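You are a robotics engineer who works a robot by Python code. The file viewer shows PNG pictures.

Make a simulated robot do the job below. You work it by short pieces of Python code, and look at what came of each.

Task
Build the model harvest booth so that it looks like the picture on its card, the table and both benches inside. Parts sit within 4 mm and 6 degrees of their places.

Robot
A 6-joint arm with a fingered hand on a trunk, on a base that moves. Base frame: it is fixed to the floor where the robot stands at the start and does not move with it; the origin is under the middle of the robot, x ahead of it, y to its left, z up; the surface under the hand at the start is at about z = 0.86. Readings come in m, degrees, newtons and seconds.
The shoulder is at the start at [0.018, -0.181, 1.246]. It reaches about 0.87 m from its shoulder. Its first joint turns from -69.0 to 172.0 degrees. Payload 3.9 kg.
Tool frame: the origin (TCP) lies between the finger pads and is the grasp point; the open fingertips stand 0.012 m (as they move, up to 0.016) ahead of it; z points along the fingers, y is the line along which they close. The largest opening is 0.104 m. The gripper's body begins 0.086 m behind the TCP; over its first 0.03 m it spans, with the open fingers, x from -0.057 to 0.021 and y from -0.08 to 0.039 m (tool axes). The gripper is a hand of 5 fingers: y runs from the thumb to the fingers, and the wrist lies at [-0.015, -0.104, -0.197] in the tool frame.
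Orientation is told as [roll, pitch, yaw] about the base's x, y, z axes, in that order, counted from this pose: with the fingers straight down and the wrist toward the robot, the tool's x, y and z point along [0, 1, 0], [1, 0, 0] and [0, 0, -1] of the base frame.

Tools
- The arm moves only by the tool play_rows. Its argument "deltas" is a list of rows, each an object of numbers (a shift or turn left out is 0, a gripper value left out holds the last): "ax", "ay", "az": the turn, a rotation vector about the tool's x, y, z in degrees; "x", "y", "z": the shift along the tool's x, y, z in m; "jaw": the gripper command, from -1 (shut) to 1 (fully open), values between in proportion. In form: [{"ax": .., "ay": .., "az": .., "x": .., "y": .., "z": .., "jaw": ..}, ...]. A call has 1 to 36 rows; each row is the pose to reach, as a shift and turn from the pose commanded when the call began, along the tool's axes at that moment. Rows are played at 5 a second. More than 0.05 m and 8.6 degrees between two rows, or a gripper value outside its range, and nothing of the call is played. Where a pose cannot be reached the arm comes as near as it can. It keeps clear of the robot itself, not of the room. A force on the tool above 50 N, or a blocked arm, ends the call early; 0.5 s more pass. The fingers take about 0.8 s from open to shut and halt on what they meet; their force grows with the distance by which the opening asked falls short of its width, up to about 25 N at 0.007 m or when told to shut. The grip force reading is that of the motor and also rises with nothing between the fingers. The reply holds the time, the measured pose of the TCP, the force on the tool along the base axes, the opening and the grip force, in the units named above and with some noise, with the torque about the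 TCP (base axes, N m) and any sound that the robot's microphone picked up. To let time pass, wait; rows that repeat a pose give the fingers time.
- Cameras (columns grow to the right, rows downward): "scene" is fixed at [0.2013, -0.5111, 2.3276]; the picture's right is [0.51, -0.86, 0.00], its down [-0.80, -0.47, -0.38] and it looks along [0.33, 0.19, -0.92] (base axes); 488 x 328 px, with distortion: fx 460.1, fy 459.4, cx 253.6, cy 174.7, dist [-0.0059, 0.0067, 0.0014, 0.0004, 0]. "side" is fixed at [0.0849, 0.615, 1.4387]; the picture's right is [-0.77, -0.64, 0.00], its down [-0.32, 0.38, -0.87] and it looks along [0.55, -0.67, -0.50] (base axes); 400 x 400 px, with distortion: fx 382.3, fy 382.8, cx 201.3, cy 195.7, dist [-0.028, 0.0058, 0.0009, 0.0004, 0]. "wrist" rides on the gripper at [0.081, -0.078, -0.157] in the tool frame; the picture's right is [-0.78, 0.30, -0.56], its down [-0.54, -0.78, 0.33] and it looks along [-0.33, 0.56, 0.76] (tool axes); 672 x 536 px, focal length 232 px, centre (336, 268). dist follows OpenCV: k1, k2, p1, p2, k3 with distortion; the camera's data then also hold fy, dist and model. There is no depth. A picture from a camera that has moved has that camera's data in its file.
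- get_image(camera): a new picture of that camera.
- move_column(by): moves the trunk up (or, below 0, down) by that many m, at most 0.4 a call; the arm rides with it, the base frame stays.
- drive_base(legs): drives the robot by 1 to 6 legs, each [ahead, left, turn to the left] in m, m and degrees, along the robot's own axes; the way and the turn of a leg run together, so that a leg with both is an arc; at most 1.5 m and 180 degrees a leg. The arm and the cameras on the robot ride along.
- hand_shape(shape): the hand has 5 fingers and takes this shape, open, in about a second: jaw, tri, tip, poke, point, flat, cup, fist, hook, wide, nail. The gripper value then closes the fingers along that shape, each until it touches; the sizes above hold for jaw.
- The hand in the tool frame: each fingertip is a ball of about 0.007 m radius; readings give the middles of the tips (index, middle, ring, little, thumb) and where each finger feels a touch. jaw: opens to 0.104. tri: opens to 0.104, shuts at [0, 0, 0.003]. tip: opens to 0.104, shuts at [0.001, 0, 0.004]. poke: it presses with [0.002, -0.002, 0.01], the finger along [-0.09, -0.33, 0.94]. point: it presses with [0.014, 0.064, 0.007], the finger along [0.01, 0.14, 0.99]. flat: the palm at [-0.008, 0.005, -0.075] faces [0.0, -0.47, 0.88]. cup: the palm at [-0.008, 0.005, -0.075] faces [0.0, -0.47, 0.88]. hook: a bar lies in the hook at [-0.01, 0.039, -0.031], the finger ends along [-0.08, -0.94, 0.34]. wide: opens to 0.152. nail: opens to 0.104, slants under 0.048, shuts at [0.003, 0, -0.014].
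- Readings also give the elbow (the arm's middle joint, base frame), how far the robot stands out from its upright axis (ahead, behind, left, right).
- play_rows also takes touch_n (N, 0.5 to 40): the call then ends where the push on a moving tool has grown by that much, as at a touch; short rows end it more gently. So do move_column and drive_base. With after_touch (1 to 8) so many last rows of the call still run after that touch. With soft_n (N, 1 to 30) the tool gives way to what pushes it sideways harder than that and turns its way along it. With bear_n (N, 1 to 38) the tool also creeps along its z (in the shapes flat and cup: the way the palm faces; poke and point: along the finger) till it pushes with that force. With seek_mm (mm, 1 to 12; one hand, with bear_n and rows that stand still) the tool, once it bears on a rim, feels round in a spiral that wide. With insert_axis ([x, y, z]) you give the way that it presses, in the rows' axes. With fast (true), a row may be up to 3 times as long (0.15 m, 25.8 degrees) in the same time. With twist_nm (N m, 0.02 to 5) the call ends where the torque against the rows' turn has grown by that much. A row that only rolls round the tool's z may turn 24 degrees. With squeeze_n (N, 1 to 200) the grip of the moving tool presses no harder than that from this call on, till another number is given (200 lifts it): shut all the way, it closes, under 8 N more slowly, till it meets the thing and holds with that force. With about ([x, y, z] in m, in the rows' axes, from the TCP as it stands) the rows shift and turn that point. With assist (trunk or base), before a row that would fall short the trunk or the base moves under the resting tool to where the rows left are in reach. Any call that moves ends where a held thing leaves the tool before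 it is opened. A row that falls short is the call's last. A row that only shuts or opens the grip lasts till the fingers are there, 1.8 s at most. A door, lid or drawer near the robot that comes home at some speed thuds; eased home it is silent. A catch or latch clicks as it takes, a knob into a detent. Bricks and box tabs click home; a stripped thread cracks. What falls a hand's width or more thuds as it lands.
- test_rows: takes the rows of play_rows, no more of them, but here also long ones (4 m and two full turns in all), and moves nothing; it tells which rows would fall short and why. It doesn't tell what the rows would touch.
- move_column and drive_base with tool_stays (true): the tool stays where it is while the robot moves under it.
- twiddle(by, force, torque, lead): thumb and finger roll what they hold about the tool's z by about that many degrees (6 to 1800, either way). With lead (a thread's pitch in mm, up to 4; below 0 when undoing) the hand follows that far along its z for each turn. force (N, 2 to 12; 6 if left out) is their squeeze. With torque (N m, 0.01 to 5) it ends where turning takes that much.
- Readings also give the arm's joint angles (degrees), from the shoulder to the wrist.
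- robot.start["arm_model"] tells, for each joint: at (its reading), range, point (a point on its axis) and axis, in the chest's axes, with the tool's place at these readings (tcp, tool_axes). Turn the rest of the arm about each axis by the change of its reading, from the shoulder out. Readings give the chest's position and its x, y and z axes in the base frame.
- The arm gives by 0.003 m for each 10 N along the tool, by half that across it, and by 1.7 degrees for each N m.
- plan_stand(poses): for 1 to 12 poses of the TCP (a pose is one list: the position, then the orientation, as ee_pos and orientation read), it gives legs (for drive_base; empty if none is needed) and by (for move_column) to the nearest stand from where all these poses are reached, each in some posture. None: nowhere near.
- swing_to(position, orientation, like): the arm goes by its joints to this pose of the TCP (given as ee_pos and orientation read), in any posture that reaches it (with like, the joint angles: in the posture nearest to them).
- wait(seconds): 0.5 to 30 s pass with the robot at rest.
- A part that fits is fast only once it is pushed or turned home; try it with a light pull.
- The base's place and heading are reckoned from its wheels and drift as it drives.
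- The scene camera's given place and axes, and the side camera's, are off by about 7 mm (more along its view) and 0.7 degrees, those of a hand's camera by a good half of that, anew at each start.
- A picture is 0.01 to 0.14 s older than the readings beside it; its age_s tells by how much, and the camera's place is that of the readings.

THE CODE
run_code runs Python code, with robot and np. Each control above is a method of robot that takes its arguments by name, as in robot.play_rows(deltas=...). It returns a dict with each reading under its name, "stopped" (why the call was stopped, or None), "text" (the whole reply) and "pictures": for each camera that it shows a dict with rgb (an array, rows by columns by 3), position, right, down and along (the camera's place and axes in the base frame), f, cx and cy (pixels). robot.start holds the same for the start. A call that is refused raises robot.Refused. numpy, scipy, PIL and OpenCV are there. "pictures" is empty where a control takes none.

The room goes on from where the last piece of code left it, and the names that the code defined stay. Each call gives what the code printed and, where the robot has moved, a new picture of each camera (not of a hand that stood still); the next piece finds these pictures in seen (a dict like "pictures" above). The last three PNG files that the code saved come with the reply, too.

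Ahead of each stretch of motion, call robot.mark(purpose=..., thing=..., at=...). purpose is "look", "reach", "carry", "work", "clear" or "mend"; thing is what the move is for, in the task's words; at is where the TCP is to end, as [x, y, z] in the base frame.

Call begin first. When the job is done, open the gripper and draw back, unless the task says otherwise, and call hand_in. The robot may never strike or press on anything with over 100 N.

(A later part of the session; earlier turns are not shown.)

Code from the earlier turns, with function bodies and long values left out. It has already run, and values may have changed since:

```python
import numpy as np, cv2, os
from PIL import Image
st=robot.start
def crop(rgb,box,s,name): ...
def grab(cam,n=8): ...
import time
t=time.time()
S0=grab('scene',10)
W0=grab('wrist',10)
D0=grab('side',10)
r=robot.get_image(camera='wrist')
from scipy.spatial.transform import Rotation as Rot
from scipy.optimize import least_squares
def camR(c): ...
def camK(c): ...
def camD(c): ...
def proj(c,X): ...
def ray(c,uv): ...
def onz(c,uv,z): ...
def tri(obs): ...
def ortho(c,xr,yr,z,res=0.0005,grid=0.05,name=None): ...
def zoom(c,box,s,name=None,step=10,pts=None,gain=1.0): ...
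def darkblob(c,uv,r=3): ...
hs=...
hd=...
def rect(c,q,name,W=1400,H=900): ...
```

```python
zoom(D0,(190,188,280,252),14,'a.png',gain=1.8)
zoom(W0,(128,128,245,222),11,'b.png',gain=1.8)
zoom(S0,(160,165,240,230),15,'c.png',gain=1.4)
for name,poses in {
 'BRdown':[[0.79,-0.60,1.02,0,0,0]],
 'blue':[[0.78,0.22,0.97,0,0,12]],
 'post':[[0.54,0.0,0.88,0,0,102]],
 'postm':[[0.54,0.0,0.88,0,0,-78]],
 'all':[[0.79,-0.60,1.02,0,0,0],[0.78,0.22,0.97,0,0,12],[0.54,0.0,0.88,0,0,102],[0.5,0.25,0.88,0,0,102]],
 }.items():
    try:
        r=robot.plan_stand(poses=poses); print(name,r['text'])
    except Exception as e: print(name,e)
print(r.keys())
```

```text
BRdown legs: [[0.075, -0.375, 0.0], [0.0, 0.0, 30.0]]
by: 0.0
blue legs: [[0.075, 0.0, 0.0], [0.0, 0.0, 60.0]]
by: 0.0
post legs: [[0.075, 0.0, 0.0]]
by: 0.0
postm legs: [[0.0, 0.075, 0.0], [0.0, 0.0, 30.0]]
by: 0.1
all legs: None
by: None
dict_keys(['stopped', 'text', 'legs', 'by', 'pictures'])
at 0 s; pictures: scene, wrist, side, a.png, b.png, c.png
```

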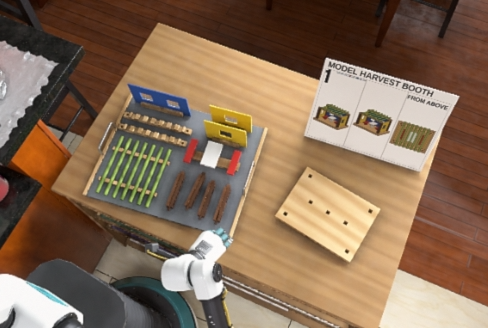

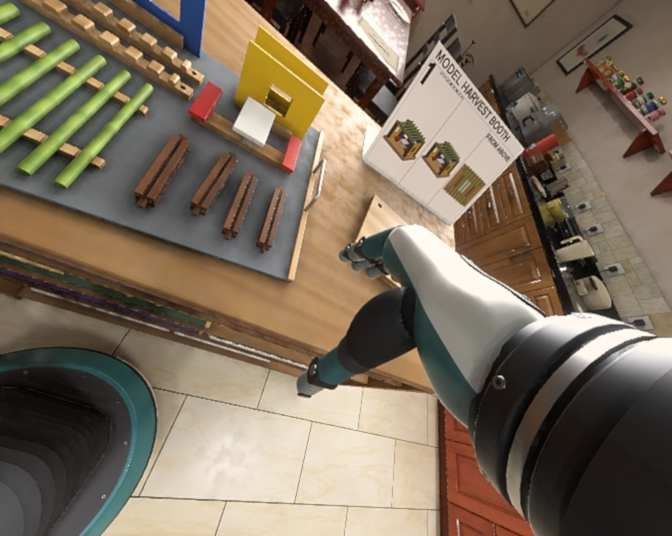

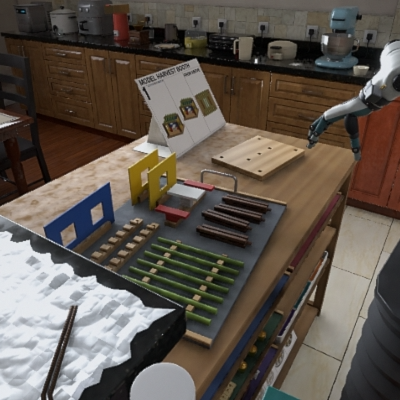

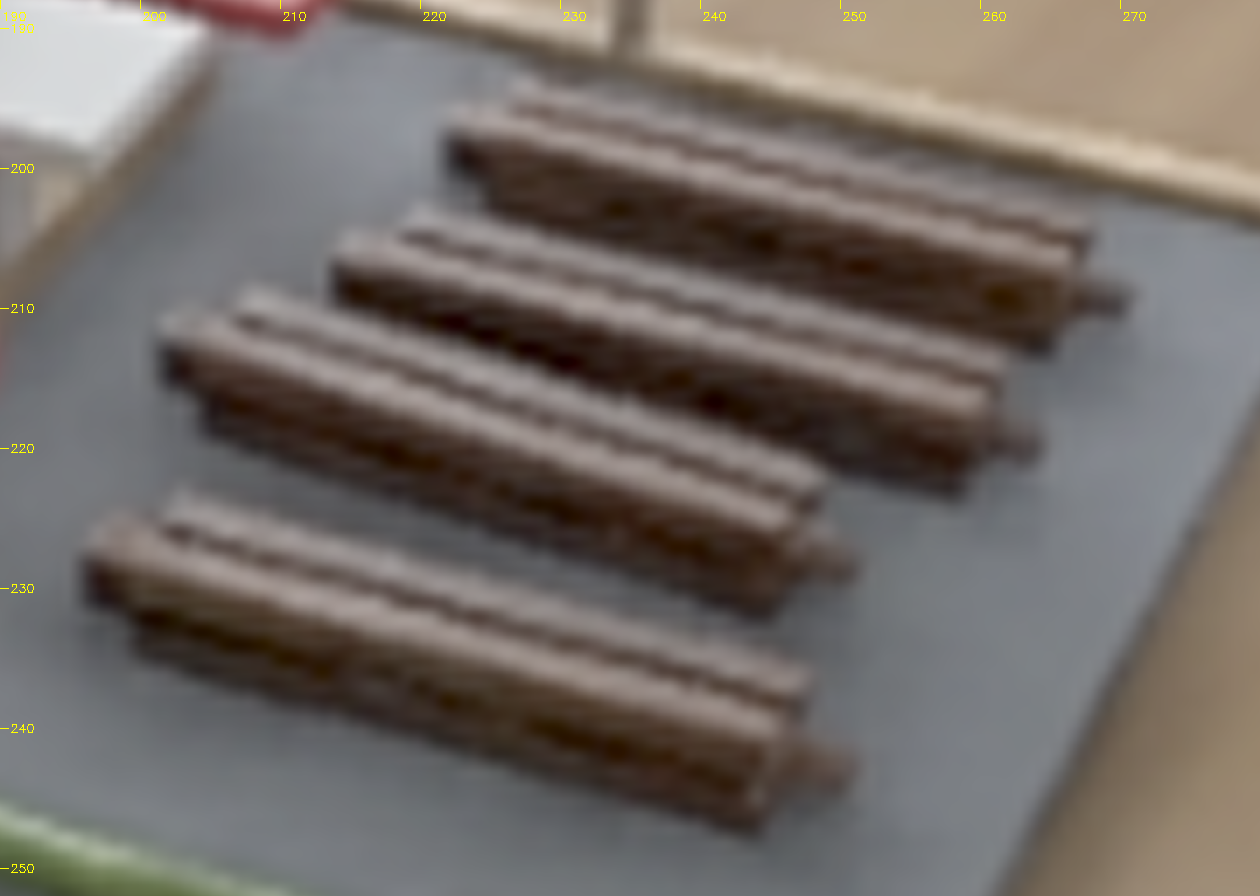

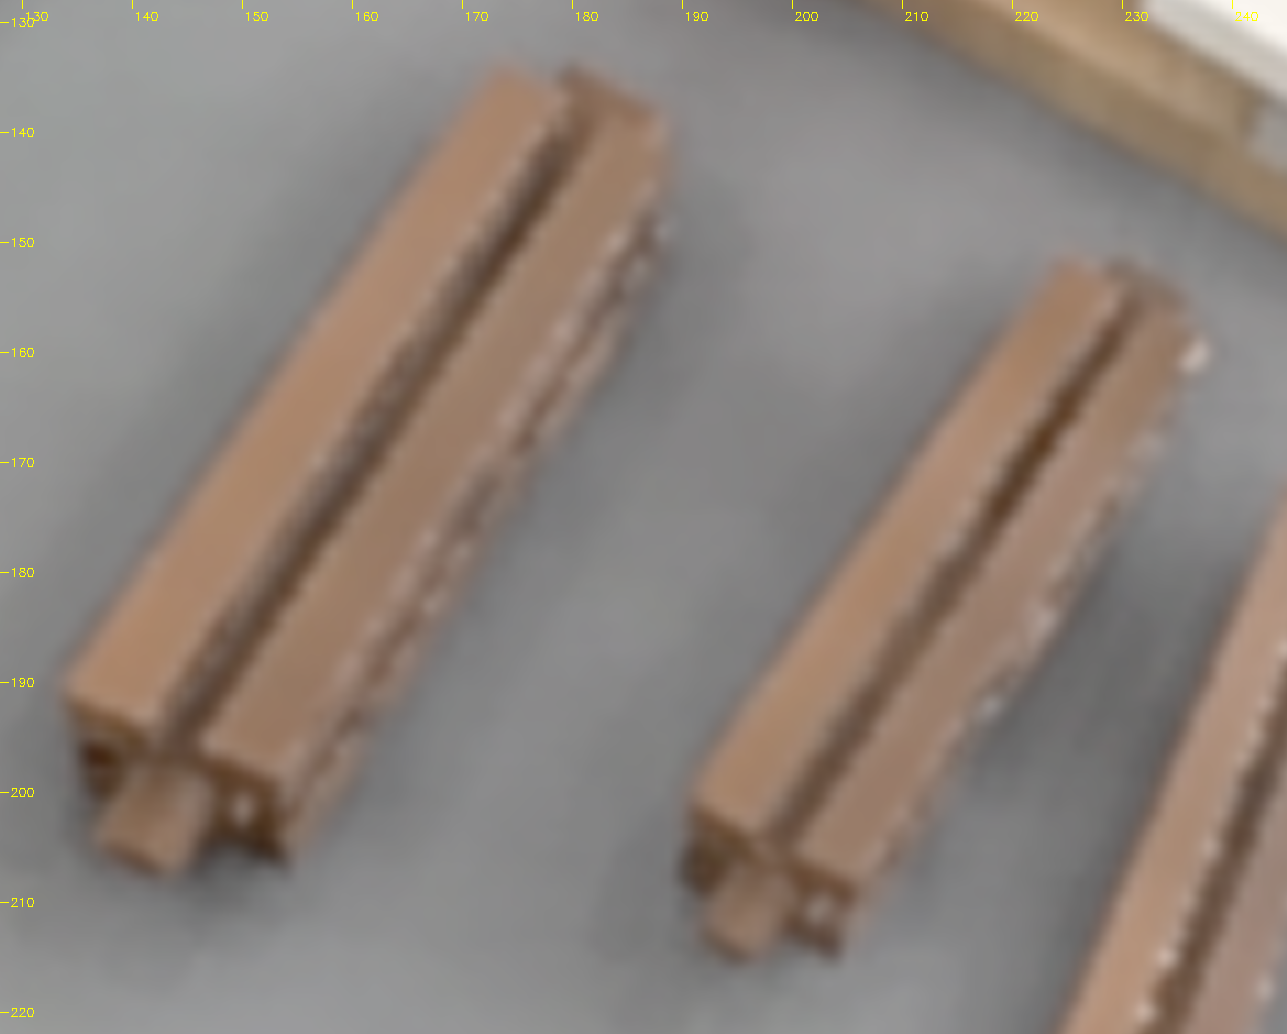

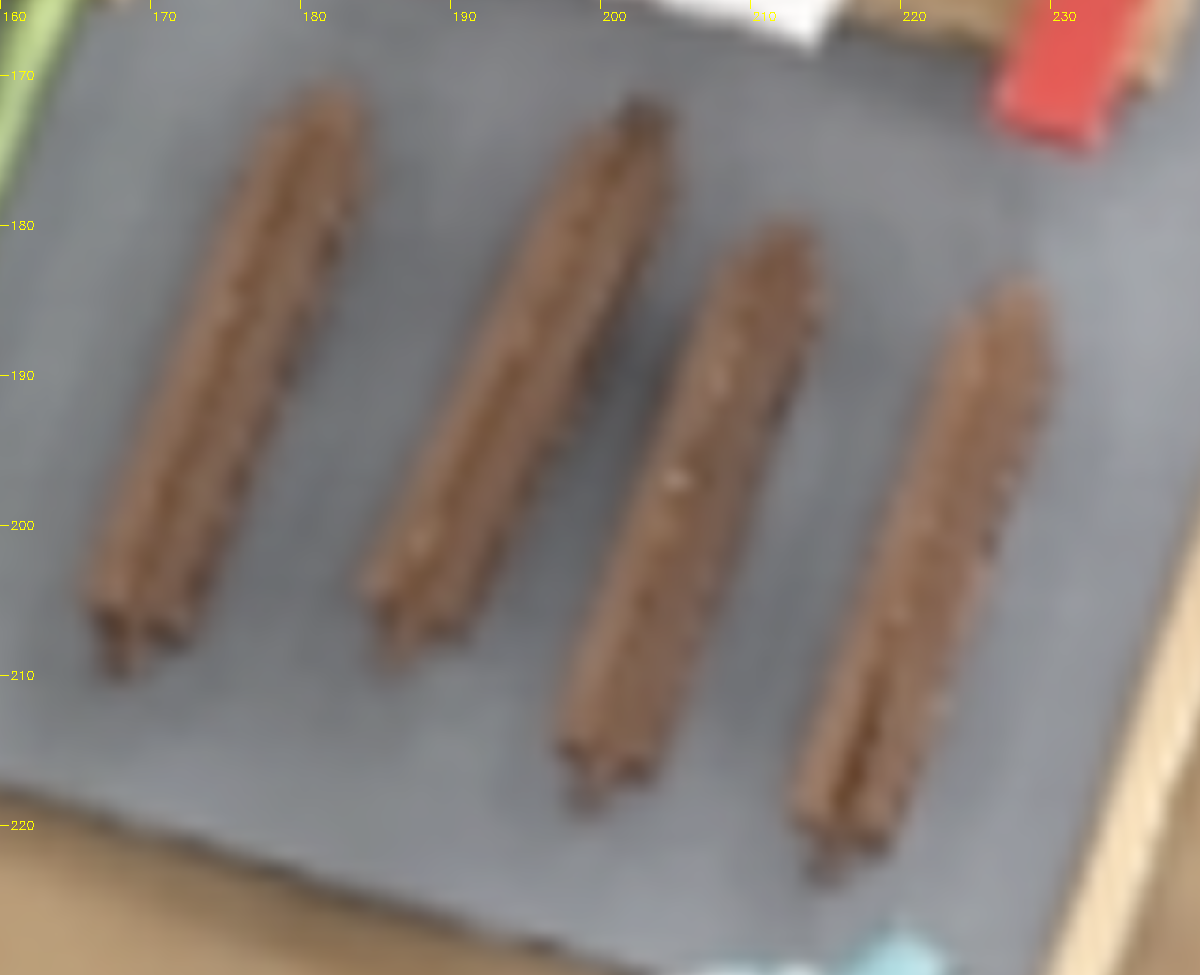

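```python
zoom(W0,(175,15,335,185),7,'a.png',gain=1.3)
zoom(S0,(175,98,275,182),12,'b.png',gain=1.2)
zoom(D0,(120,142,245,232),10,'c.png',gain=1.5)
```

```text
at 0 s; pictures: a.png, b.png, c.png
```

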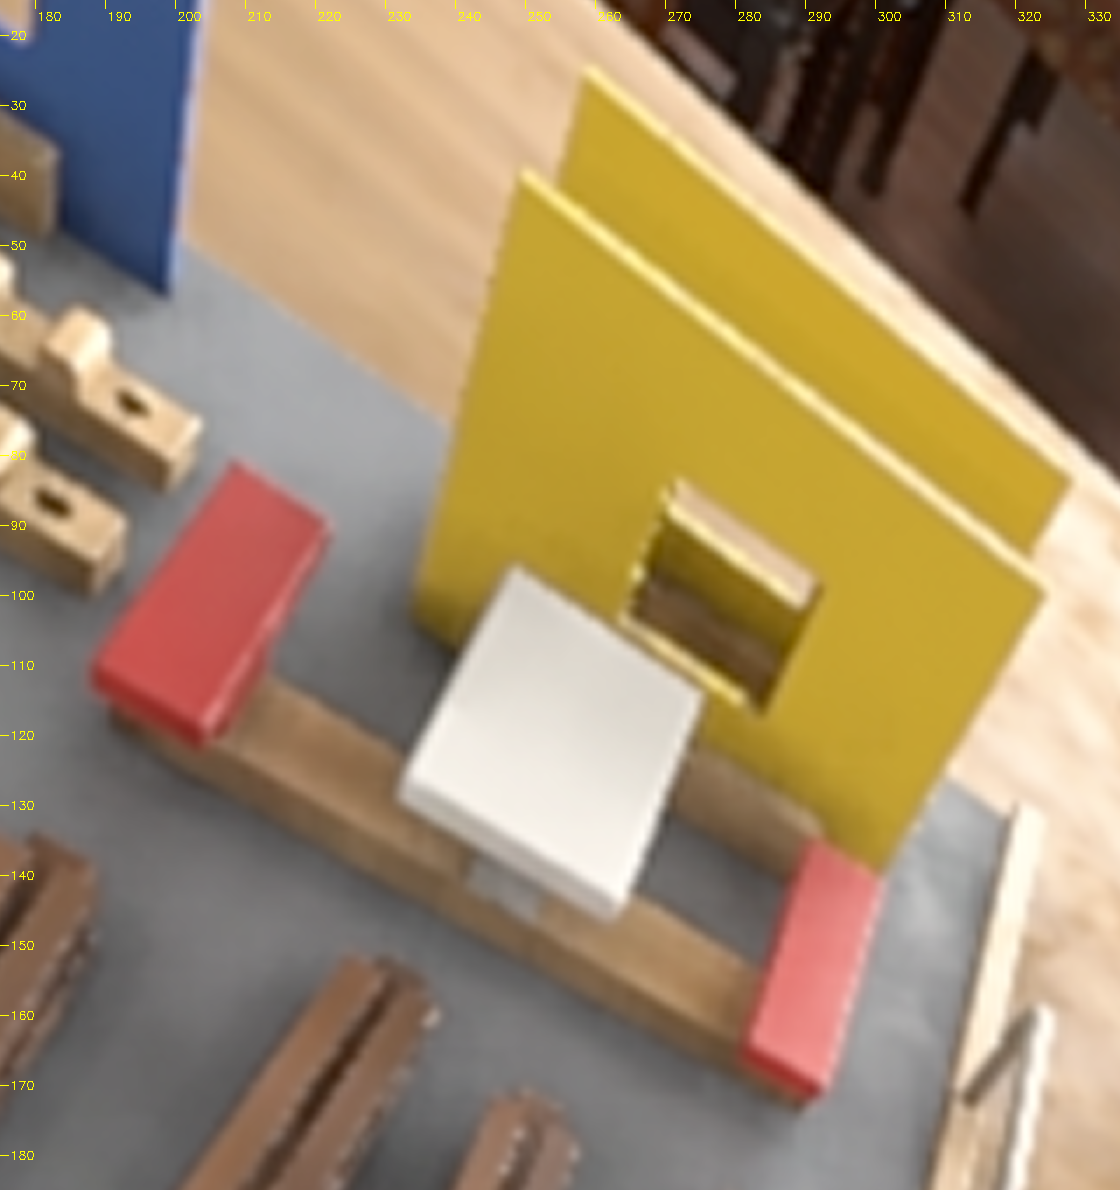

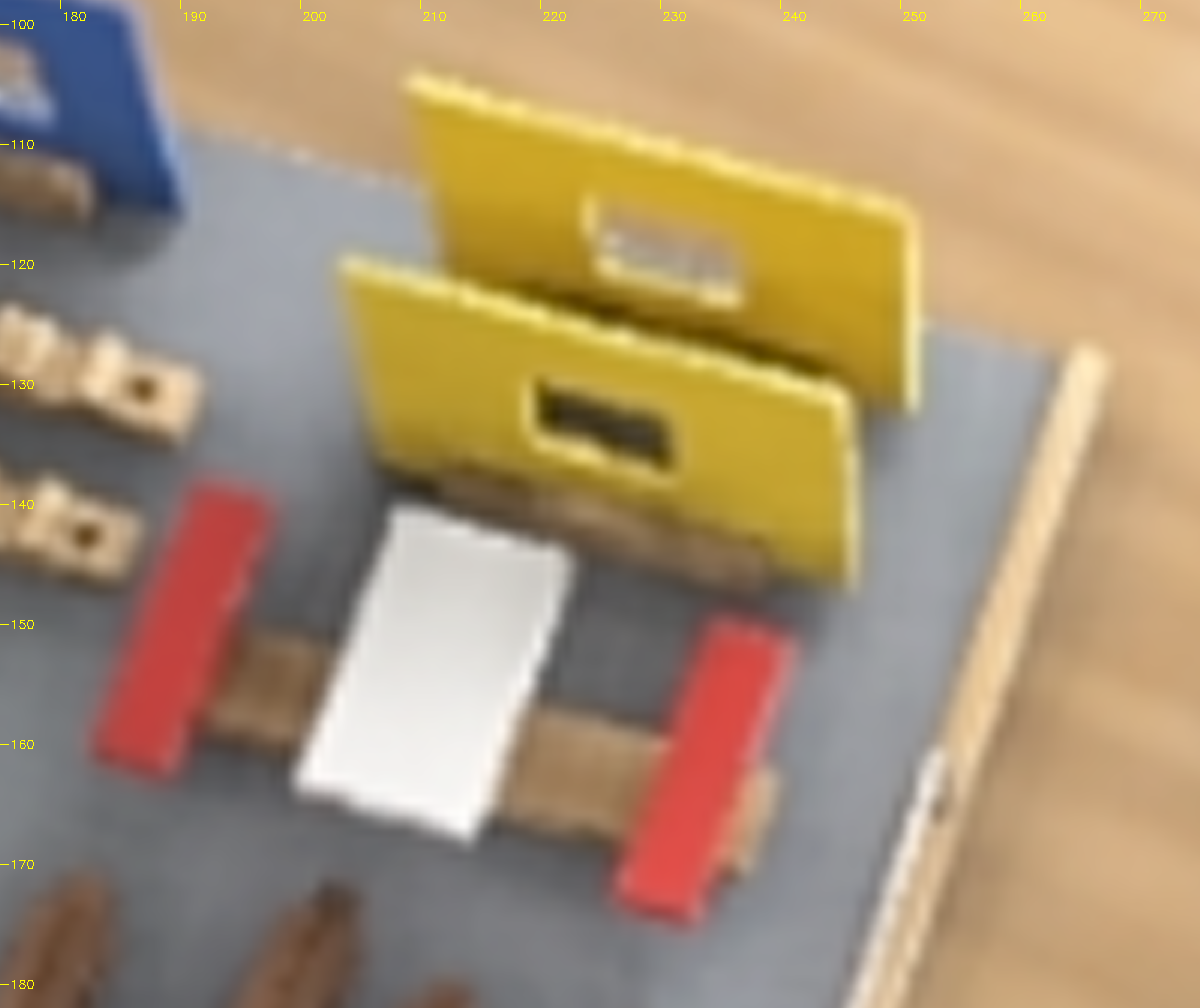

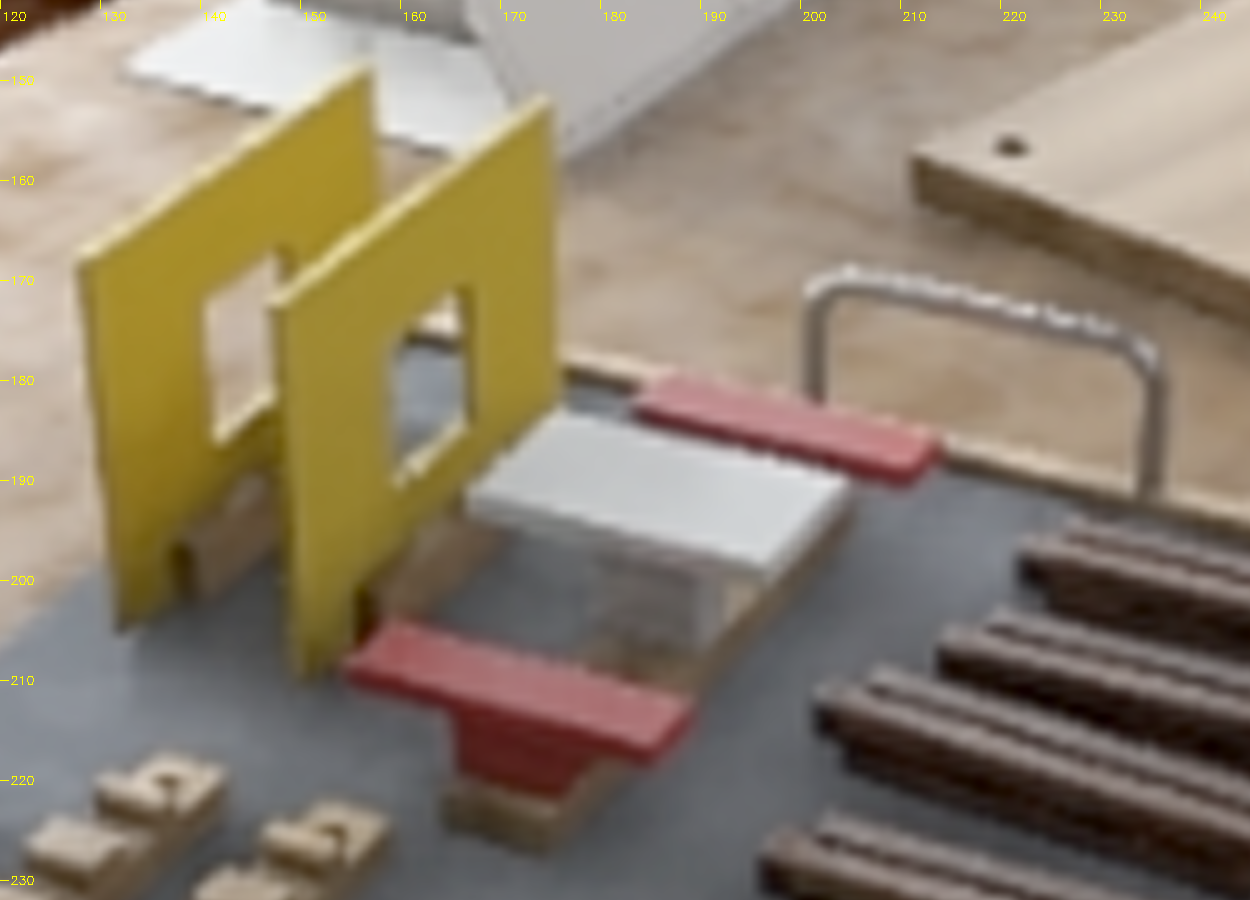

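```python
def Z(x0,y0,s): return lambda j,i:(x0+j/s,y0+i/s)
w=Z(175,15,7); s=Z(175,98,12); d=Z(120,142,10)
obs={
'YfL':dict(W=w(588,72),S=s(408,80),D=d(80,260)),
'YfR':dict(W=w(1075,478),S=s(915,210),D=d(368,63)),
'YnL':dict(W=w(524,173),S=s(340,262),D=d(275,300)),
'YnR':dict(W=w(1047,588),S=s(850,395),D=d(547,95)),
'TfL':dict(W=w(514,565),S=s(395,505),D=d(463,492)),
'TfR':dict(W=w(704,692),S=s(575,552),D=d(558,408)),
'TnR':dict(W=w(617,903),S=s(472,843),D=d(853,478)),
'TnL':dict(W=w(399,783),S=s(293,787),D=d(768,565)),
'AfL':dict(W=w(233,460),S=s(193,477),D=d(345,655)),
'AfR':dict(W=w(331,522),S=s(277,497),D=d(398,620)),
'AnR':dict(W=w(205,722),S=s(170,775),D=d(695,705)),
'AnL':dict(W=w(90,663),S=s(90,752),D=d(648,745)),
'BfL':dict(W=w(815,838),S=s(712,612),D=d(633,400)),
'BfR':dict(W=w(880,878),S=s(797,635),D=d(675,370)),
'BnR':dict(W=w(825,1085),S=s(693,922),D=d(943,438)),
'BnL':dict(W=w(745,1042),S=s(612,897),D=d(905,470)),
'bmfR':dict(W=w(131,403),S=s(142,388),D=d(168,781)),
'bmnR':dict(W=w(52,502),S=s(86,536),D=d(335,833)),
'cardTL':dict(W=(350+537/6-.5,30+60/6-.5),S=(295+218/7-.5,45+88/7-.5),D=(130+40/10,55+240/10)),
'cardTR':dict(W=(350+1050/6-.5,30+712/6-.5),S=(295+1155/7-.5,45+357/7-.5),D=(130+660/10,55+25/10)),
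'cardBR':dict(W=(350+600/6-.5,30+1175/6-.5),S=(295+875/7-.5,45+888/7-.5),D=(130+955/10,55+685/10)),
'rimN':dict(W=(110+1087/6-.5,100+1078/6-.5),D=(30+1155/4.5-.5,130+332/4.5-.5)),
'pole7n':dict(W=(338/5.5-.5,1015/5.5-.5),S=(75+433/6-.5,70+820/6-.5),D=(30+962/4.5-.5,130+603/4.5-.5)),
'pole1n':dict(S=(75+135/6-.5,70+735/6-.5),D=(30+812/4.5-.5,130+862/4.5-.5)),
'blueTL':dict(S=(75+318/6-.5,70+83/6-.5),D=(30+63/4.5-.5,130+437/4.5-.5)),
'blueTR':dict(S=(75+668/6-.5,70+172/6-.5),D=(30+358/4.5-.5,130+233/4.5-.5)),
}
for k in hs: obs['h'+k]=dict(S=hs[k],D=hd[k])
obs['hBL']['W']=darkblob(W0,(350+180/6-.5,30+1052/6-.5),3)
cams0=dict(W=W0,S=S0,D=D0)
def pert(c,p):
    c=dict(c); R=camR(c)@Rot.from_rotvec(p[3:6]).as_matrix().T
    c['position']=np.array(c['position'])+p[:3]; c['right'],c['down'],c['along']=R; return c
names=list(obs)
X0=np.array([tri([(cams0[c],u) for c,u in obs[n].items()])[0] for n in names])
def res(p):
    cs={k:pert(cams0[k],p[6*i:6*i+6]) for i,k in enumerate('WSD')}
    X=p[18:].reshape(-1,3); r=[]
    for n,x in zip(names,X):
        for c,u in obs[n].items(): r+=list((proj(cs[c],x)-u)/0.4)
    r+=list(p[0:3]/0.0025)+list(p[3:6]/np.radians(.25))
    for o in (6,12): r+=list(p[o:o+3]/0.006)+list(p[o+3:o+6]/np.radians(.45))
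    for grp in (['h'+k for k in hs if k not in('BR','FR')],['YfL','YfR','YnL','YnR','blueTL','blueTR'],['TfL','TfR','TnL','TnR'],['AfL','AfR','AnR','AnL','BfL','BfR','BnR','BnL'],['pole7n','pole1n']):
        z=np.array([X[names.index(g),2] for g in grp]); r+=list((z-z.mean())/0.0005)
    return np.array(r)
so=least_squares(res,np.r_[np.zeros(18),X0.ravel()],loss='soft_l1')
print(so.x[:18].reshape(3,6)*[1000,1000,1000,57.3,57.3,57.3])
C0={k:pert(cams0[k],so.x[6*i:6*i+6]) for i,k in enumerate('WSD')}
PT=dict(zip(names,so.x[18:].reshape(-1,3)))
for n in names: print(n,PT[n].round(4),[ (c,(proj(C0[c],PT[n])-u).round(1).tolist()) for c,u in obs[n].items()])
```

```text
[[-1.05320925  0.41478215  0.35802077  0.24337566 -0.13343026  0.07158855]
 [ 1.75078257 -1.6320974   1.7016654   0.06316226  0.16117167  0.17906921]
 [ 5.15472122 -0.78878234 -4.65616388  0.38775853  0.38454053 -0.19170288]]
YfL [0.8219 0.0288 0.982 ] [('W', [-0.1, -0.1]), ('S', [0.6, 0.1]), ('D', [0.1, -0.1])]
YfR [ 0.8566 -0.1135  0.9819] [('W', [0.2, -0.1]), ('S', [-0.2, 0.2]), ('D', [-0.1, -0.1])]
YnL [0.7631 0.0139 0.9823] [('W', [-0.1, 0.1]), ('S', [0.5, 0.0]), ('D', [-0.1, 0.2])]
YnR [ 0.7976 -0.1274  0.9821] [('W', [0.4, 0.0]), ('S', [-0.3, 0.1]), ('D', [-0.2, 0.3])]
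TfL [ 0.7301 -0.0194  0.9228] [('W', [-0.2, -0.0]), ('S', [0.6, -0.1]), ('D', [0.1, -0.1])]
TfR [ 0.7425 -0.0699  0.9229] [('W', [-0.1, 0.1]), ('S', [0.1, -0.1]), ('D', [-0.1, -0.0])]
TnR [ 0.6532 -0.091   0.923 ] [('W', [0.0, 0.3]), ('S', [-0.2, -0.6]), ('D', [-0.0, 0.1])]
TnL [ 0.6402 -0.0411  0.9227] [('W', [0.2, -0.6]), ('S', [0.0, 0.2]), ('D', [0.4, 0.3])]
AfL [0.7138 0.0426 0.905 ] [('W', [0.1, -0.3]), ('S', [0.3, 0.1]), ('D', [0.2, 0.8])]
AfR [0.719  0.0199 0.9051] [('W', [0.1, 0.1]), ('S', [-0.4, 0.2]), ('D', [-0.4, -0.0])]
AnR [ 0.6329 -0.0011  0.905 ] [('W', [-0.1, 0.6]), ('S', [-0.2, -0.5]), ('D', [-0.2, -0.6])]
AnL [0.6271 0.0213 0.9049] [('W', [0.0, -0.1]), ('S', [-0.0, -0.3]), ('D', [0.4, 0.1])]
BfL [ 0.7512 -0.1104  0.9051] [('W', [-0.0, -0.1]), ('S', [0.4, 0.7]), ('D', [-0.1, 0.1])]
BfR [ 0.7569 -0.1313  0.905 ] [('W', [0.2, 0.2]), ('S', [-0.6, 0.2]), ('D', [-1.1, -0.0])]
BnR [ 0.6693 -0.1526  0.9049] [('W', [-0.1, 0.2]), ('S', [-0.0, -0.4]), ('D', [0.0, -0.4])]
BnL [ 0.6639 -0.1301  0.9049] [('W', [-0.1, -0.2]), ('S', [0.1, -0.1]), ('D', [0.5, -0.0])]
bmfR [0.7405 0.0833 0.8771] [('W', [0.1, -0.2]), ('S', [0.2, 0.1]), ('D', [0.1, 0.2])]
bmnR [0.6915 0.0714 0.8769] [('W', [0.0, 0.0]), ('S', [-0.1, -0.0]), ('D', [-0.0, -0.1])]
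cardTL [ 1.0901 -0.251   1.1245] [('W', [-0.2, -0.0]), ('S', [0.1, -0.1]), ('D', [0.2, -0.1])]
cardTR [ 1.1693 -0.6668  1.1251] [('W', [0.0, 0.1]), ('S', [-0.0, 0.1]), ('D', [-0.2, -0.1])]
cardBR [ 1.0221 -0.6918  0.8602] [('W', [0.1, -0.0]), ('S', [-0.0, -0.0]), ('D', [0.0, 0.2])]
rimN [ 0.4887 -0.2522  0.8684] [('W', [-0.0, 0.1]), ('D', [-0.1, -0.1])]
pole7n [0.436  0.0437 0.8708] [('W', [0.1, 0.0]), ('S', [-0.3, 0.3]), ('D', [-0.2, 0.1])]
pole1n [0.3927 0.2187 0.8706] [('S', [-0.2, 0.1]), ('D', [-0.0, -0.2])]
blueTL [0.7506 0.3211 0.9819] [('S', [-0.3, -0.2]), ('D', [0.1, -0.2])]
blueTR [0.8011 0.1103 0.9822] [('S', [0.2, 0.6]), ('D', [-0.3, 0.1])]
hBL [ 0.81   -0.3737  0.8748] [('S', [0.1, -0.2]), ('D', [0.4, -0.4]), ('W', [-0.4, 0.0])]
hBR [ 0.7952 -0.6037  0.8814] [('S', [-0.0, 0.2]), ('D', [-0.2, -0.1])]
hFL [ 0.6487 -0.3658  0.8748] [('S', [-0.0, -0.2]), ('D', [0.2, -0.0])]
hFR [ 0.6362 -0.5961  0.884 ] [('S', [0.0, -0.1]), ('D', [0.1, 0.1])]
hML [ 0.7264 -0.4188  0.8749] [('S', [0.0, 0.0]), ('D', [-0.0, 0.1])]
hMC [ 0.7237 -0.4848  0.8749] [('S', [0.0, -0.1]), ('D', [0.1, 0.1])]
hMR [ 0.721  -0.5511  0.8749] [('S', [0.0, -0.1]), ('D', [0.1, 0.1])]
at 0 s; pictures: none, as the robot has not moved
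```

```python
AM=st['arm_model']
q_at=np.array(AM['at']); JP=np.array(AM['point']); JA=np.array(AM['axis']); JR=np.array(AM['range'])
idx=[0,1,3,4,5,6]
for i in idx: JA[i]/=np.linalg.norm(JA[i])
def orth(R):
    u,s,vt=np.linalg.svd(R); return u@vt
RT0=orth(np.array(AM['tool_axes']).T); PT0=np.array(AM['tcp'])
R00=np.array([[0,1,0],[1,0,0],[0,0,-1.]]).T
def rpy2R(o): return Rot.from_euler('xyz',o,degrees=True).as_matrix()@R00
def R2rpy(R): return Rot.from_matrix(R@R00.T).as_euler('xyz',degrees=True)
def rod(a,t):
    K=np.array([[0,-a[2],a[1]],[a[2],0,-a[0]],[-a[1],a[0],0]]); return np.eye(3)+np.sin(t)*K+(1-np.cos(t))*K@K
def fk(q,full=False):
    R=np.eye(3);p=np.zeros(3);pts=[];axs=[]
    for i in idx:
        pts.append(R@JP[i]+p);axs.append(R@JA[i])
        Ri=rod(JA[i],np.radians(q[i]-q_at[i])); p=p+R@(JP[i]-Ri@JP[i]); R=R@Ri
    if full: return R@PT0+p,R@RT0,np.array(pts),np.array(axs)
    return R@PT0+p,R@RT0
def ik(p,R,q0,it=60,lim=True):
    q=np.array(q0,float)
    for k in range(it):
        pp,RR,pts,axs=fk(q,True)
        e=np.r_[p-pp,0.2*Rot.from_matrix(R@RR.T).as_rotvec()]
        n=np.linalg.norm(e)
        if n<1e-4: return q,n
        J=np.vstack([np.cross(axs,pp-pts).T,0.2*axs.T])
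        dq=J.T@np.linalg.solve(J@J.T+(1e-5+0.02*n*n)*np.eye(6),e)
        m=np.abs(dq).max()
        if m>0.5: dq*=0.5/m
        q[idx]+=np.degrees(dq)
        if lim: q=np.clip(q,JR[:,0],JR[:,1])
    return q,n
def margin(q): return np.minimum(q-JR[:,0],JR[:,1]-q)[idx].min()
rng=np.random.default_rng(0)
def ikall(p,R,n=24):
    out=[]
    for k in range(n):
        q0=rng.uniform(JR[:,0],JR[:,1]); q,e=ik(p,R,q0,40)
        if e<2e-4 and not any(np.abs(q-o).max()<3 for o in out): out.append(q)
    return out
cp0=np.array(st['chest position']); cR0=orth(np.array(st['chest axes']).T)
p,R=fk(st['joint angles']); print(cp0+cR0@p,R2rpy(cR0@R))
print(fk([0,0,0,0,0,0,0],True))
```

```text
[ 0.38096447 -0.24812749  1.06976483] [-0.14587714  0.02423395  0.00418228]
(array([ 0.00435882, -0.22676843, -0.85260135]), array([[ 4.74700605e-05,  7.98757769e-01, -6.01652744e-01],
       [ 9.99994923e-01, -1.95494747e-03, -2.51650088e-03],
       [-3.18627413e-03, -6.01649570e-01, -7.98753806e-01]]), array([[ 0.0393    , -0.1074    ,  0.0014    ],
       [ 0.0393267 , -0.17710003,  0.00169071],
       [ 0.06938524, -0.17815258, -0.32932951],
       [ 0.03954779, -0.17850936, -0.42633961],
       [ 0.03959931, -0.24099632, -0.63217944],
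       [ 0.0395753 , -0.24119529, -0.68715298]]), array([[-9.99994215e-05, -9.99994215e-01,  3.39998033e-03],
       [-9.99999892e-01,  8.74057981e-05, -4.57029166e-04],
       [-9.29532609e-05, -9.99994409e-01,  3.34257668e-03],
       [ 3.72185768e-04, -3.29873978e-03, -9.99994490e-01],
       [-1.08584268e-04, -9.99994862e-01,  3.20387023e-03],
       [ 2.48994660e-04, -3.16874527e-03, -9.99994949e-01]]))
at 0 s; pictures: none, as the robot has not moved
```

```python
def Rz(a): return Rot.from_euler('z',a,degrees=True).as_matrix()
def Ry(a): return Rot.from_euler('y',a,degrees=True).as_matrix()
def Rx(a): return Rot.from_euler('x',a,degrees=True).as_matrix()
# batched IK
def brod(a,t):
    K=np.array([[0,-a[2],a[1]],[a[2],0,-a[0]],[-a[1],a[0],0]]); return np.eye(3)+np.sin(t)[:,None,None]*K+(1-np.cos(t))[:,None,None]*(K@K)
def bfk(Q):
    n=len(Q);R=np.tile(np.eye(3),(n,1,1));p=np.zeros((n,3));pts=[];axs=[]
    for i in idx:
        pts.append(R@JP[i]+p);axs.append(R@JA[i])
        Ri=brod(JA[i],np.radians(Q[:,i]-q_at[i])); p=p+np.einsum('nij,nj->ni',R,JP[i]-Ri@JP[i]); R=R@Ri
    return R@PT0+p,R@RT0,np.stack(pts,1),np.stack(axs,1)
def bik(P,R,Q,it=35):
    Q=Q.copy()
    for k in range(it):
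        pp,RR,pts,axs=bfk(Q)
        e=np.c_[P-pp,0.2*Rot.from_matrix(R@RR.transpose(0,2,1)).as_rotvec()]
        n=np.linalg.norm(e,axis=1)
        J=np.concatenate([np.cross(axs,pp[:,None]-pts),0.2*axs],2).transpose(0,2,1)
        dq=np.einsum('nji,nj->ni',J,np.linalg.solve(J@J.transpose(0,2,1)+(1e-5+0.02*n*n)[:,None,None]*np.eye(6),e[...,None])[...,0])
        m=np.abs(dq).max(1); dq*=np.minimum(1,0.5/(m+1e-9))[:,None]
        Q[:,idx]+=np.degrees(dq); Q=np.clip(Q,JR[:,0],JR[:,1])
    return Q,n,np.linalg.svd(J,compute_uv=False)[:,-1]
cpl=Rz(-0.2)@(cp0-np.array([-0.0023,0.0003,0])); cRl=Rz(-0.2)@cR0
def tochest(stand,p,R):
    x,y,h=stand[:3]; dz=stand[3] if len(stand)>3 else 0
    B=Rz(h); cp=B@cpl+[x,y,dz]; cR=B@cRl
    return cR.T@(np.array(p)-cp),cR.T@R
def sols(stand,p,R,n=40):
    pc,Rc=tochest(stand,p,R)
    Q,e,sv=bik(np.tile(pc,(n,1)),np.tile(Rc,(n,1,1)),rng.uniform(JR[:,0],JR[:,1],(n,7)))
    out=[]
    for q,ee,s_ in zip(Q,e,sv):
        if ee<3e-4 and not any(np.abs(q-o[0]).max()<3 for o in out): out.append((q,s_))
    return out
def down(yaw,tilt=0,tx=0): return rpy2R([0,0,yaw])@Ry(tilt)@Rx(tx)
def horiz(az,tilt=0):
    z=np.array([np.cos(np.radians(az)),np.sin(np.radians(az)),0]);x=np.array([0,0,1.]);return np.c_[x,np.cross(z,x),z]@Ry(tilt)
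np.set_printoptions(suppress=True,linewidth=170,precision=4)
t=time.time()
for stand in [(0.09,-0.15,0),(0.09,-0.15,30),(0.09,-0.15,60)]:
    print('STAND',stand)
    for nm,p,R in [('post+',(0.55,-0.1,0.878),down(103)),('post-',(0.55,-0.1,0.878),down(-77)),
        ('BR h0',(0.795,-0.6,0.97),horiz(-2.6)),('BR h-90',(0.795,-0.6,0.97),horiz(-92.6)),('FL h0',(0.65,-0.365,0.97),horiz(-2.6)),('FL h90',(0.65,-0.365,0.97),horiz(87.4)),('FL h-90',(0.65,-0.365,0.97),horiz(-92.6)),
        ('blue',(0.776,0.216,0.97),down(13.7)),('blueP',(0.80,-0.49,1.1),down(-2.6)),('yel',(0.84,-0.04,0.97),down(13.7)),('yelP+',(0.715,-0.6,1.1),down(87.4)),('yelP-',(0.715,-0.6,1.1),down(-92.6)),
        ('pole+',(0.5,0.24,0.875),down(103.7)),('pole-',(0.5,0.24,0.875),down(-76.3))]:
        print(' ',nm,[(q.round(0).astype(int).tolist(),round(s_,3)) for q,s_ in sols(stand,p,R)])
print(time.time()-t)
```

```text
STAND (0.09, -0.15, 0)
  post+ [([33, -11, 0, 75, -152, 109, 92], np.float64(0.1))]
  post- []
  BR h0 [([32, 21, 0, 67, 122, 33, -17], np.float64(0.044)), ([35, 18, 0, 42, -100, -29, -151], np.float64(0.036))]
  BR h-90 []
  FL h0 [([2, -13, 0, 111, 104, 40, -34], np.float64(0.05))]
  FL h90 [([20, 32, 0, 80, 114, -56, 12], np.float64(0.063)), ([23, 24, 0, 56, -62, 65, 168], np.float64(0.069))]
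  FL h-90 []
  blue []
  blueP [([74, 11, 0, 48, 8, -83, -5], np.float64(0.057)), ([74, 23, 0, 41, -163, 79, 165], np.float64(0.055))]
  yel []
  yelP+ []
  yelP- [([77, 11, 0, 32, -34, -100, 73], np.float64(0.043)), ([75, 21, 0, 49, 149, 108, -121], np.float64(0.052))]
  pole+ []
  pole- []
STAND (0.09, -0.15, 30)
  post+ [([15, 15, 0, 115, 53, -106, -49], np.float64(0.073)), ([17, 28, 0, 94, -117, 94, 116], np.float64(0.098))]
  post- []
  BR h0 [([-12, 53, 0, 68, -50, -55, -148], np.float64(0.062)), ([-14, 67, 0, 85, 150, 65, 19], np.float64(0.067))]
  BR h-90 []
  FL h0 [([-16, 32, 0, 126, 122, 88, -13], np.float64(0.07))]
  FL h90 [([-44, 84, 0, 74, -133, -60, -56], np.float64(0.024))]
  FL h-90 []
  blue []
  blueP [([19, 79, 0, 88, 60, -75, 30], np.float64(0.012)), ([3, 93, 0, 89, 72, -61, 37], np.float64(0.013)), ([-9, 103, 0, 64, -79, 49, -171], np.float64(0.03))]
  yel [([57, 2, 0, 54, -8, -74, 14], np.float64(0.077))]
  yelP+ []
  yelP- [([-8, 102, 0, 87, 70, -99, 119], np.float64(0.029)), ([-16, 111, 0, 61, -100, 89, -82], np.float64(0.041))]
  pole+ [([43, -18, 0, 55, -160, 81, 116], np.float64(0.074))]
  pole- []
STAND (0.09, -0.15, 60)
  post+ []
  post- [([-58, 145, 0, 107, -72, 56, -5], np.float64(0.082))]
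  BR h0 []
  BR h-90 []
  FL h0 []
  FL h90 []
  FL h-90 []
  blue [([55, 12, 0, 55, -15, -79, 38], np.float64(0.076))]
  blueP []
  yel [([-40, 118, 0, 72, -86, 29, -126], np.float64(0.038)), ([-36, 110, 0, 95, 54, -38, 92], np.float64(0.054)), ([19, 68, 0, 76, -136, 71, -146], np.float64(0.056)), ([17, 55, 0, 91, 29, -80, 46], np.float64(0.05))]
  yelP+ []
  yelP- []
  pole+ [([27, 1, 0, 96, 25, -93, -36], np.float64(0.099)), ([28, 17, 0, 82, -138, 82, 136], np.float64(0.105))]
  pole- []
1.7470836639404297
at 0 s; pictures: none, as the robot has not moved
```

```python
Sx=np.array([0.0393,-0.1771,0.0017]); 
p0z,R0z,ptz,axz=fk(np.zeros(7),True)
W2z=np.array([0.0396,-0.2410,-0.6322]); W2t=R0z.T@(W2z-p0z); a7t=R0z.T@axz[5]; a6t=R0z.T@axz[4]; a6t-=a7t*(a6t@a7t); a6t/=np.linalg.norm(a6t)
Cx=rod(np.array([1.,0,0]),-0.0034)
U=np.array([0.030,-0.331]); F=np.array([-0.030,-0.303]); LU=np.linalg.norm(U); LF=np.linalg.norm(F)
q7s=np.radians(np.linspace(-172,172,116))
A6=np.array([rod(a7t,-q)@a6t for q in q7s])
aU=np.arctan2(U[0],-U[1]); aF=np.arctan2(F[0],-F[1])
def fastik(P,R):
    # P (n,3), R (n,3,3) in chest frame -> list of (index, q)
    W2=(P+R@W2t-Sx)@Cx; a7=(R@a7t)@Cx; a6=np.einsum('nij,kj->nki',R,A6)@Cx
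    W1=W2[:,None]-0.0625*a6
    d2=(W1**2).sum(-1); c=(d2-LU**2-LF**2)/(2*LU*LF)
    with np.errstate(invalid='ignore'):
        q4=np.arccos(c)+aU-aF
        vx=U[0]+LF*np.sin(aF+q4); vz=U[1]-LF*np.cos(aF+q4)
        b=np.arcsin(W1[...,1]/vz)
    out=[]
    for q2 in (b,np.pi-b):
        q1=np.arctan2(W1[...,0],-W1[...,2])-np.arctan2(vx,-vz*np.cos(q2)); q1=(q1+np.radians(128))%(2*np.pi)-np.radians(128)
        def ap(x,y,z):
            y2=y*np.cos(q2)+z*np.sin(q2); z2=-y*np.sin(q2)+z*np.cos(q2)
            return np.stack([x*np.cos(q1)-z2*np.sin(q1),y2,x*np.sin(q1)+z2*np.cos(q1)],-1)
        a5=ap(np.sin(q4),0*q4,-np.cos(q4)); ay=ap(0*q4,-1+0*q4,0*q4)
        g=(a5*a6).sum(-1)
        q5=np.arctan2((np.cross(ay,a6)*a5).sum(-1),(ay*a6).sum(-1))
        q6=np.arctan2((np.cross(a5,a7[:,None])*a6).sum(-1),(a5*a7[:,None]).sum(-1))
        i,k=np.nonzero(g[:,:-1]*g[:,1:]<0)
        w=(g[i,k]/(g[i,k]-g[i,k+1]))
        def L(a): 
            dd=(a[i,k+1]-a[i,k]+np.pi)%(2*np.pi)-np.pi; return a[i,k]+w*dd
        Q=np.degrees(np.c_[L(q1),L(q2),0*w,L(q4),L(q5),L(q6),q7s[k]+w*(q7s[1]-q7s[0])])
        ok=((Q>=JR[:,0])&(Q<=JR[:,1])).all(1); out.append((i[ok],Q[ok]))
    return np.r_[out[0][0],out[1][0]],np.r_[out[0][1],out[1][1]]
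def quality(Q):
    pp,RR,pts,axs=bfk(Q)
    J=np.concatenate([np.cross(axs,pp[:,None]-pts),0.2*axs],2)
    sv=np.linalg.svd(J,compute_uv=False)[:,-1]
    m=np.minimum(Q-JR[:,0],JR[:,1]-Q)[:,idx].min(1)
    return sv,m
pc,Rc=tochest((0.09,-0.15,30),(0.55,-0.1,0.878),down(103)); print(fastik(pc[None],Rc[None]))
def xmax(y): return 0.372-0.115*y-0.284/np.cos(np.radians(6.6))-0.015
stands=np.array([(xmax(y)-b,y,h,dz) for b in (0,0.07) for y in np.arange(-0.7,0.21,0.05) for h in range(-40,101,10) for dz in (-0.1,0,0.1)])
Bs=Rot.from_euler('z',stands[:,2:3],degrees=True).as_matrix()
CP=Bs@cpl+np.c_[stands[:,:2],stands[:,3]]; CR=Bs@cRl
def score(p,R):
    P=np.einsum('nji,nj->ni',CR,np.array(p)-CP); RR=CR.transpose(0,2,1)@R
    i,Q=fastik(P,RR); sc=np.zeros(len(stands))
    if len(i):
        sv,m=quality(Q); np.maximum.at(sc,i,np.minimum(sv/0.06,m/12))
    return sc
def score2(p,R,up=0.05): return np.minimum(score(p,R),score(np.array(p)+[0,0,up],R))
t=time.time()
PK={'P1':(0.515,-0.008),'P2':(0.548,-0.066),'P3':(0.543,-0.113),'P4':(0.553,-0.17)}
HP={k:PT['h'+k][:2] for k in hs}
def best(sc,n=5): 
    o=np.argsort(-sc)[:n]; return [(stands[i].round(2).tolist(),round(float(sc[i]),2)) for i in o]
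for tl in (0,-20,-35):
    pk=np.min([score2((*v,0.878),down(102,tl)) for v in PK.values()],0)
    pl=np.min([np.max([score2((*HP[k],0.96),horiz(az,tl),0.03) for az in (-2.6,87.4,-92.6)],0) for k in ('BL','BR','FL','FR')],0)
    print(tl,best(np.minimum(pk,pl)))
print(time.time()-t)
```

```text
(array([0, 0]), array([[  14.8848,   15.2017,    0.    ,  115.0747,   53.3541, -106.2551,  -48.9694],
       [  16.5857,   27.7918,    0.    ,   93.7503, -116.8355,   93.7004,  115.4793]]))
0 [([0.11, -0.35, 50.0, 0.1], 1.27), ([0.1, -0.25, 40.0, 0.1], 1.2), ([0.11, -0.3, 50.0, 0.1], 1.19), ([0.12, -0.4, 50.0, 0.1], 1.18), ([0.11, -0.3, 40.0, 0.1], 1.16)]
-20 [([0.02, -0.15, 10.0, 0.0], 0.75), ([0.01, -0.1, 10.0, 0.0], 0.64), ([0.02, -0.15, 10.0, -0.1], 0.59), ([0.02, -0.2, 20.0, 0.1], 0.57), ([0.04, -0.3, 30.0, 0.1], 0.56)]
-35 [([0.01, -0.1, 10.0, -0.1], 0.91), ([0.02, -0.2, 20.0, 0.1], 0.74), ([0.02, -0.15, 10.0, 0.0], 0.67), ([0.08, -0.1, 10.0, 0.1], 0.63), ([0.08, -0.05, 0.0, 0.0], 0.62)]
28.92581295967102
at 0 s; pictures: none, as the robot has not moved
```

```python
t=time.time()
TA=13.7; PA=-2.6
tf=np.array([np.cos(np.radians(TA)),np.sin(np.radians(TA))]); tl_=np.array([-tf[1],tf[0]])
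pf=np.array([np.cos(np.radians(PA)),np.sin(np.radians(PA))]); pl_=np.array([-pf[1],pf[0]])
PC=np.array([0.7237,-0.485])
SC={}
def pair(name,pp,pz,pyaw,qq,qz,qyaw,tilts,flipfree=True):
    for tlt in tilts:
        a=[score2((*pp,pz),down(pyaw+f,*tlt),0.06) for f in (0,180)]
        b=[score2((*qq,qz),down(qyaw+f,*tlt),0.06) for f in (0,180)]
        SC[name,tlt]=(np.array(a),np.array(b))
TY=[(0,0),(-20,0),(20,0)]; TX=[(0,0),(0,-20),(0,20)]
pair('table',(0.6915,-0.055),0.92,TA+90,PC,0.925,PA+90,TY)
pair('benchL',(0.673,0.02),0.902,TA+90,PC+0.066*pl_,0.905,PA+90,TY)
pair('benchR',(0.710,-0.131),0.902,TA+90,PC-0.066*pl_,0.905,PA+90,TY)
pair('blue',(0.776,0.216),0.97,TA,PC+0.08*pf,1.04,PA,TX)
pair('yelN',(0.78,-0.057),0.97,TA,PC-0.115*pl_,1.04,PA+90,TX)
pair('yelF',(0.839,-0.042),0.97,TA,PC+0.115*pl_,1.04,PA+90,TX)
pair('beamF',(0.713,0.195),0.875,TA,PC+0.08*pf,1.01,PA,TX)
pair('beamN',(0.664,0.183),0.875,TA,PC-0.08*pf,1.01,PA,TX)
pair('poleR',(0.54,0.07),0.875,TA+90,PC-0.09*pl_,1.015,PA+90,TY)
pair('poleL',(0.497,0.245),0.875,TA+90,PC+0.09*pl_,1.015,PA+90,TY)
for k,(a,b) in SC.items():
    print(k,'both',best(np.minimum(a.max(0),b.max(0)),3))
print(time.time()-t)
```

```text
('table', (0, 0)) both [([0.12, -0.4, 50.0, 0.0], 1.22), ([0.12, -0.4, 50.0, -0.1], 1.21), ([0.11, -0.3, 40.0, 0.0], 1.13)]
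('table', (-20, 0)) both [([0.11, -0.3, 40.0, -0.1], 1.19), ([0.09, -0.2, 10.0, 0.0], 1.18), ([0.1, -0.25, 20.0, 0.1], 1.18)]
('table', (20, 0)) both [([0.08, -0.05, 20.0, 0.1], 1.21), ([0.07, 0.0, 20.0, 0.1], 1.11), ([0.01, -0.1, 30.0, 0.1], 1.05)]
('benchL', (0, 0)) both [([0.11, -0.35, 50.0, -0.1], 1.21), ([0.1, -0.25, 40.0, -0.1], 1.05), ([0.11, -0.3, 50.0, 0.0], 1.04)]
('benchL', (-20, 0)) both [([0.11, -0.35, 50.0, -0.1], 1.22), ([0.09, -0.2, 20.0, 0.0], 1.16), ([0.09, -0.2, 20.0, -0.1], 1.1)]
('benchL', (20, 0)) both [([0.07, 0.0, 20.0, 0.1], 1.14), ([0.07, 0.05, 20.0, 0.1], 1.05), ([0.01, -0.05, 30.0, 0.0], 1.05)]
('benchR', (0, 0)) both [([0.12, -0.4, 40.0, -0.1], 1.21), ([0.12, -0.45, 50.0, 0.0], 1.1), ([0.13, -0.5, 50.0, -0.1], 1.08)]
('benchR', (-20, 0)) both [([0.13, -0.5, 50.0, -0.1], 1.26), ([0.11, -0.35, 40.0, -0.1], 1.19), ([0.11, -0.35, 20.0, 0.0], 1.16)]
('benchR', (20, 0)) both [([0.09, -0.15, 20.0, 0.1], 1.29), ([0.08, -0.1, 20.0, 0.1], 1.28), ([0.02, -0.15, 20.0, 0.0], 1.11)]
('blue', (0, 0)) both [([0.02, -0.2, 90.0, -0.1], 0.61), ([0.02, -0.2, 90.0, 0.1], 0.59), ([0.02, -0.2, 90.0, 0.0], 0.56)]
('blue', (0, -20)) both [([0.02, -0.15, 90.0, 0.1], 0.77), ([0.08, -0.05, 20.0, 0.0], 0.63), ([0.08, -0.05, 20.0, 0.1], 0.58)]
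('blue', (0, 20)) both [([0.09, -0.2, 90.0, 0.0], 0.56), ([0.09, -0.2, 90.0, 0.1], 0.55), ([0.1, -0.25, 100.0, 0.0], 0.46)]
('yelN', (0, 0)) both [([0.1, -0.25, 30.0, -0.1], 1.07), ([0.1, -0.25, 30.0, 0.1], 1.06), ([0.1, -0.25, 30.0, 0.0], 1.05)]
('yelN', (0, -20)) both [([0.09, -0.2, 30.0, -0.1], 1.18), ([0.09, -0.2, 30.0, 0.0], 1.15), ([0.04, -0.3, 40.0, -0.1], 1.13)]
('yelN', (0, 20)) both [([0.09, -0.2, 30.0, -0.1], 0.7), ([0.09, -0.15, 30.0, -0.1], 0.59), ([0.09, -0.2, 30.0, 0.0], 0.54)]
('yelF', (0, 0)) both [([0.09, -0.2, 40.0, 0.0], 1.31), ([0.11, -0.3, 50.0, 0.0], 1.31), ([0.09, -0.15, 40.0, 0.0], 1.14)]
('yelF', (0, -20)) both [([0.08, -0.1, 40.0, 0.0], 1.24), ([0.02, -0.2, 50.0, 0.0], 1.1), ([0.07, 0.0, 30.0, 0.0], 1.06)]
('yelF', (0, 20)) both [([0.08, -0.1, 40.0, -0.1], 0.46), ([0.09, -0.15, 40.0, 0.0], 0.43), ([0.08, -0.05, 40.0, -0.1], 0.4)]
('beamF', (0, 0)) both [([0.03, -0.25, 100.0, 0.1], 0.83), ([0.09, -0.15, 90.0, 0.1], 0.82), ([0.02, -0.2, 90.0, 0.1], 0.63)]
('beamF', (0, -20)) both [([0.02, -0.15, 90.0, 0.1], 0.94), ([0.08, -0.05, 80.0, 0.1], 0.87), ([0.02, -0.2, 100.0, 0.1], 0.7)]
('beamF', (0, 20)) both [([0.1, -0.25, 100.0, 0.1], 0.74), ([0.09, -0.2, 90.0, 0.1], 0.58), ([0.09, -0.2, 90.0, 0.0], 0.56)]
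('beamN', (0, 0)) both [([0.01, -0.05, 80.0, 0.1], 0.64), ([0.07, 0.05, 80.0, 0.1], 0.6), ([-0.0, 0.05, 20.0, 0.1], 0.57)]
('beamN', (0, -20)) both [([0.07, 0.05, 70.0, 0.1], 0.88), ([-0.0, 0.05, 70.0, 0.1], 0.79), ([0.07, 0.0, 80.0, 0.1], 0.49)]
('beamN', (0, 20)) both [([0.08, -0.05, 80.0, 0.1], 0.78), ([0.02, -0.15, 90.0, 0.1], 0.74), ([0.08, -0.1, 90.0, 0.1], 0.63)]
('poleR', (0, 0)) both [([0.04, -0.3, 40.0, -0.1], 1.0), ([0.09, -0.2, 30.0, 0.0], 0.97), ([0.04, -0.3, 40.0, 0.0], 0.97)]
('poleR', (-20, 0)) both [([0.05, -0.4, 50.0, 0.0], 0.76), ([0.04, -0.35, 50.0, 0.0], 0.75), ([0.09, -0.15, 30.0, 0.0], 0.65)]
('poleR', (20, 0)) both [([0.08, -0.05, 20.0, 0.1], 0.87), ([0.08, -0.1, 20.0, 0.1], 0.86), ([0.02, -0.15, 30.0, 0.0], 0.83)]
('poleL', (0, 0)) both [([0.02, -0.15, 40.0, -0.1], 0.97), ([0.02, -0.15, 40.0, 0.0], 0.97), ([0.03, -0.25, 50.0, -0.1], 0.93)]
('poleL', (-20, 0)) both [([0.04, -0.3, 60.0, 0.0], 0.69), ([0.02, -0.2, 50.0, 0.0], 0.62), ([0.07, 0.0, 40.0, -0.1], 0.58)]
('poleL', (20, 0)) both [([0.06, 0.1, 20.0, 0.1], 0.93), ([0.07, 0.05, 20.0, 0.1], 0.92), ([0.0, 0.0, 30.0, 0.0], 0.92)]
67.93144631385803
at 0 s; pictures: none, as the robot has not moved
```

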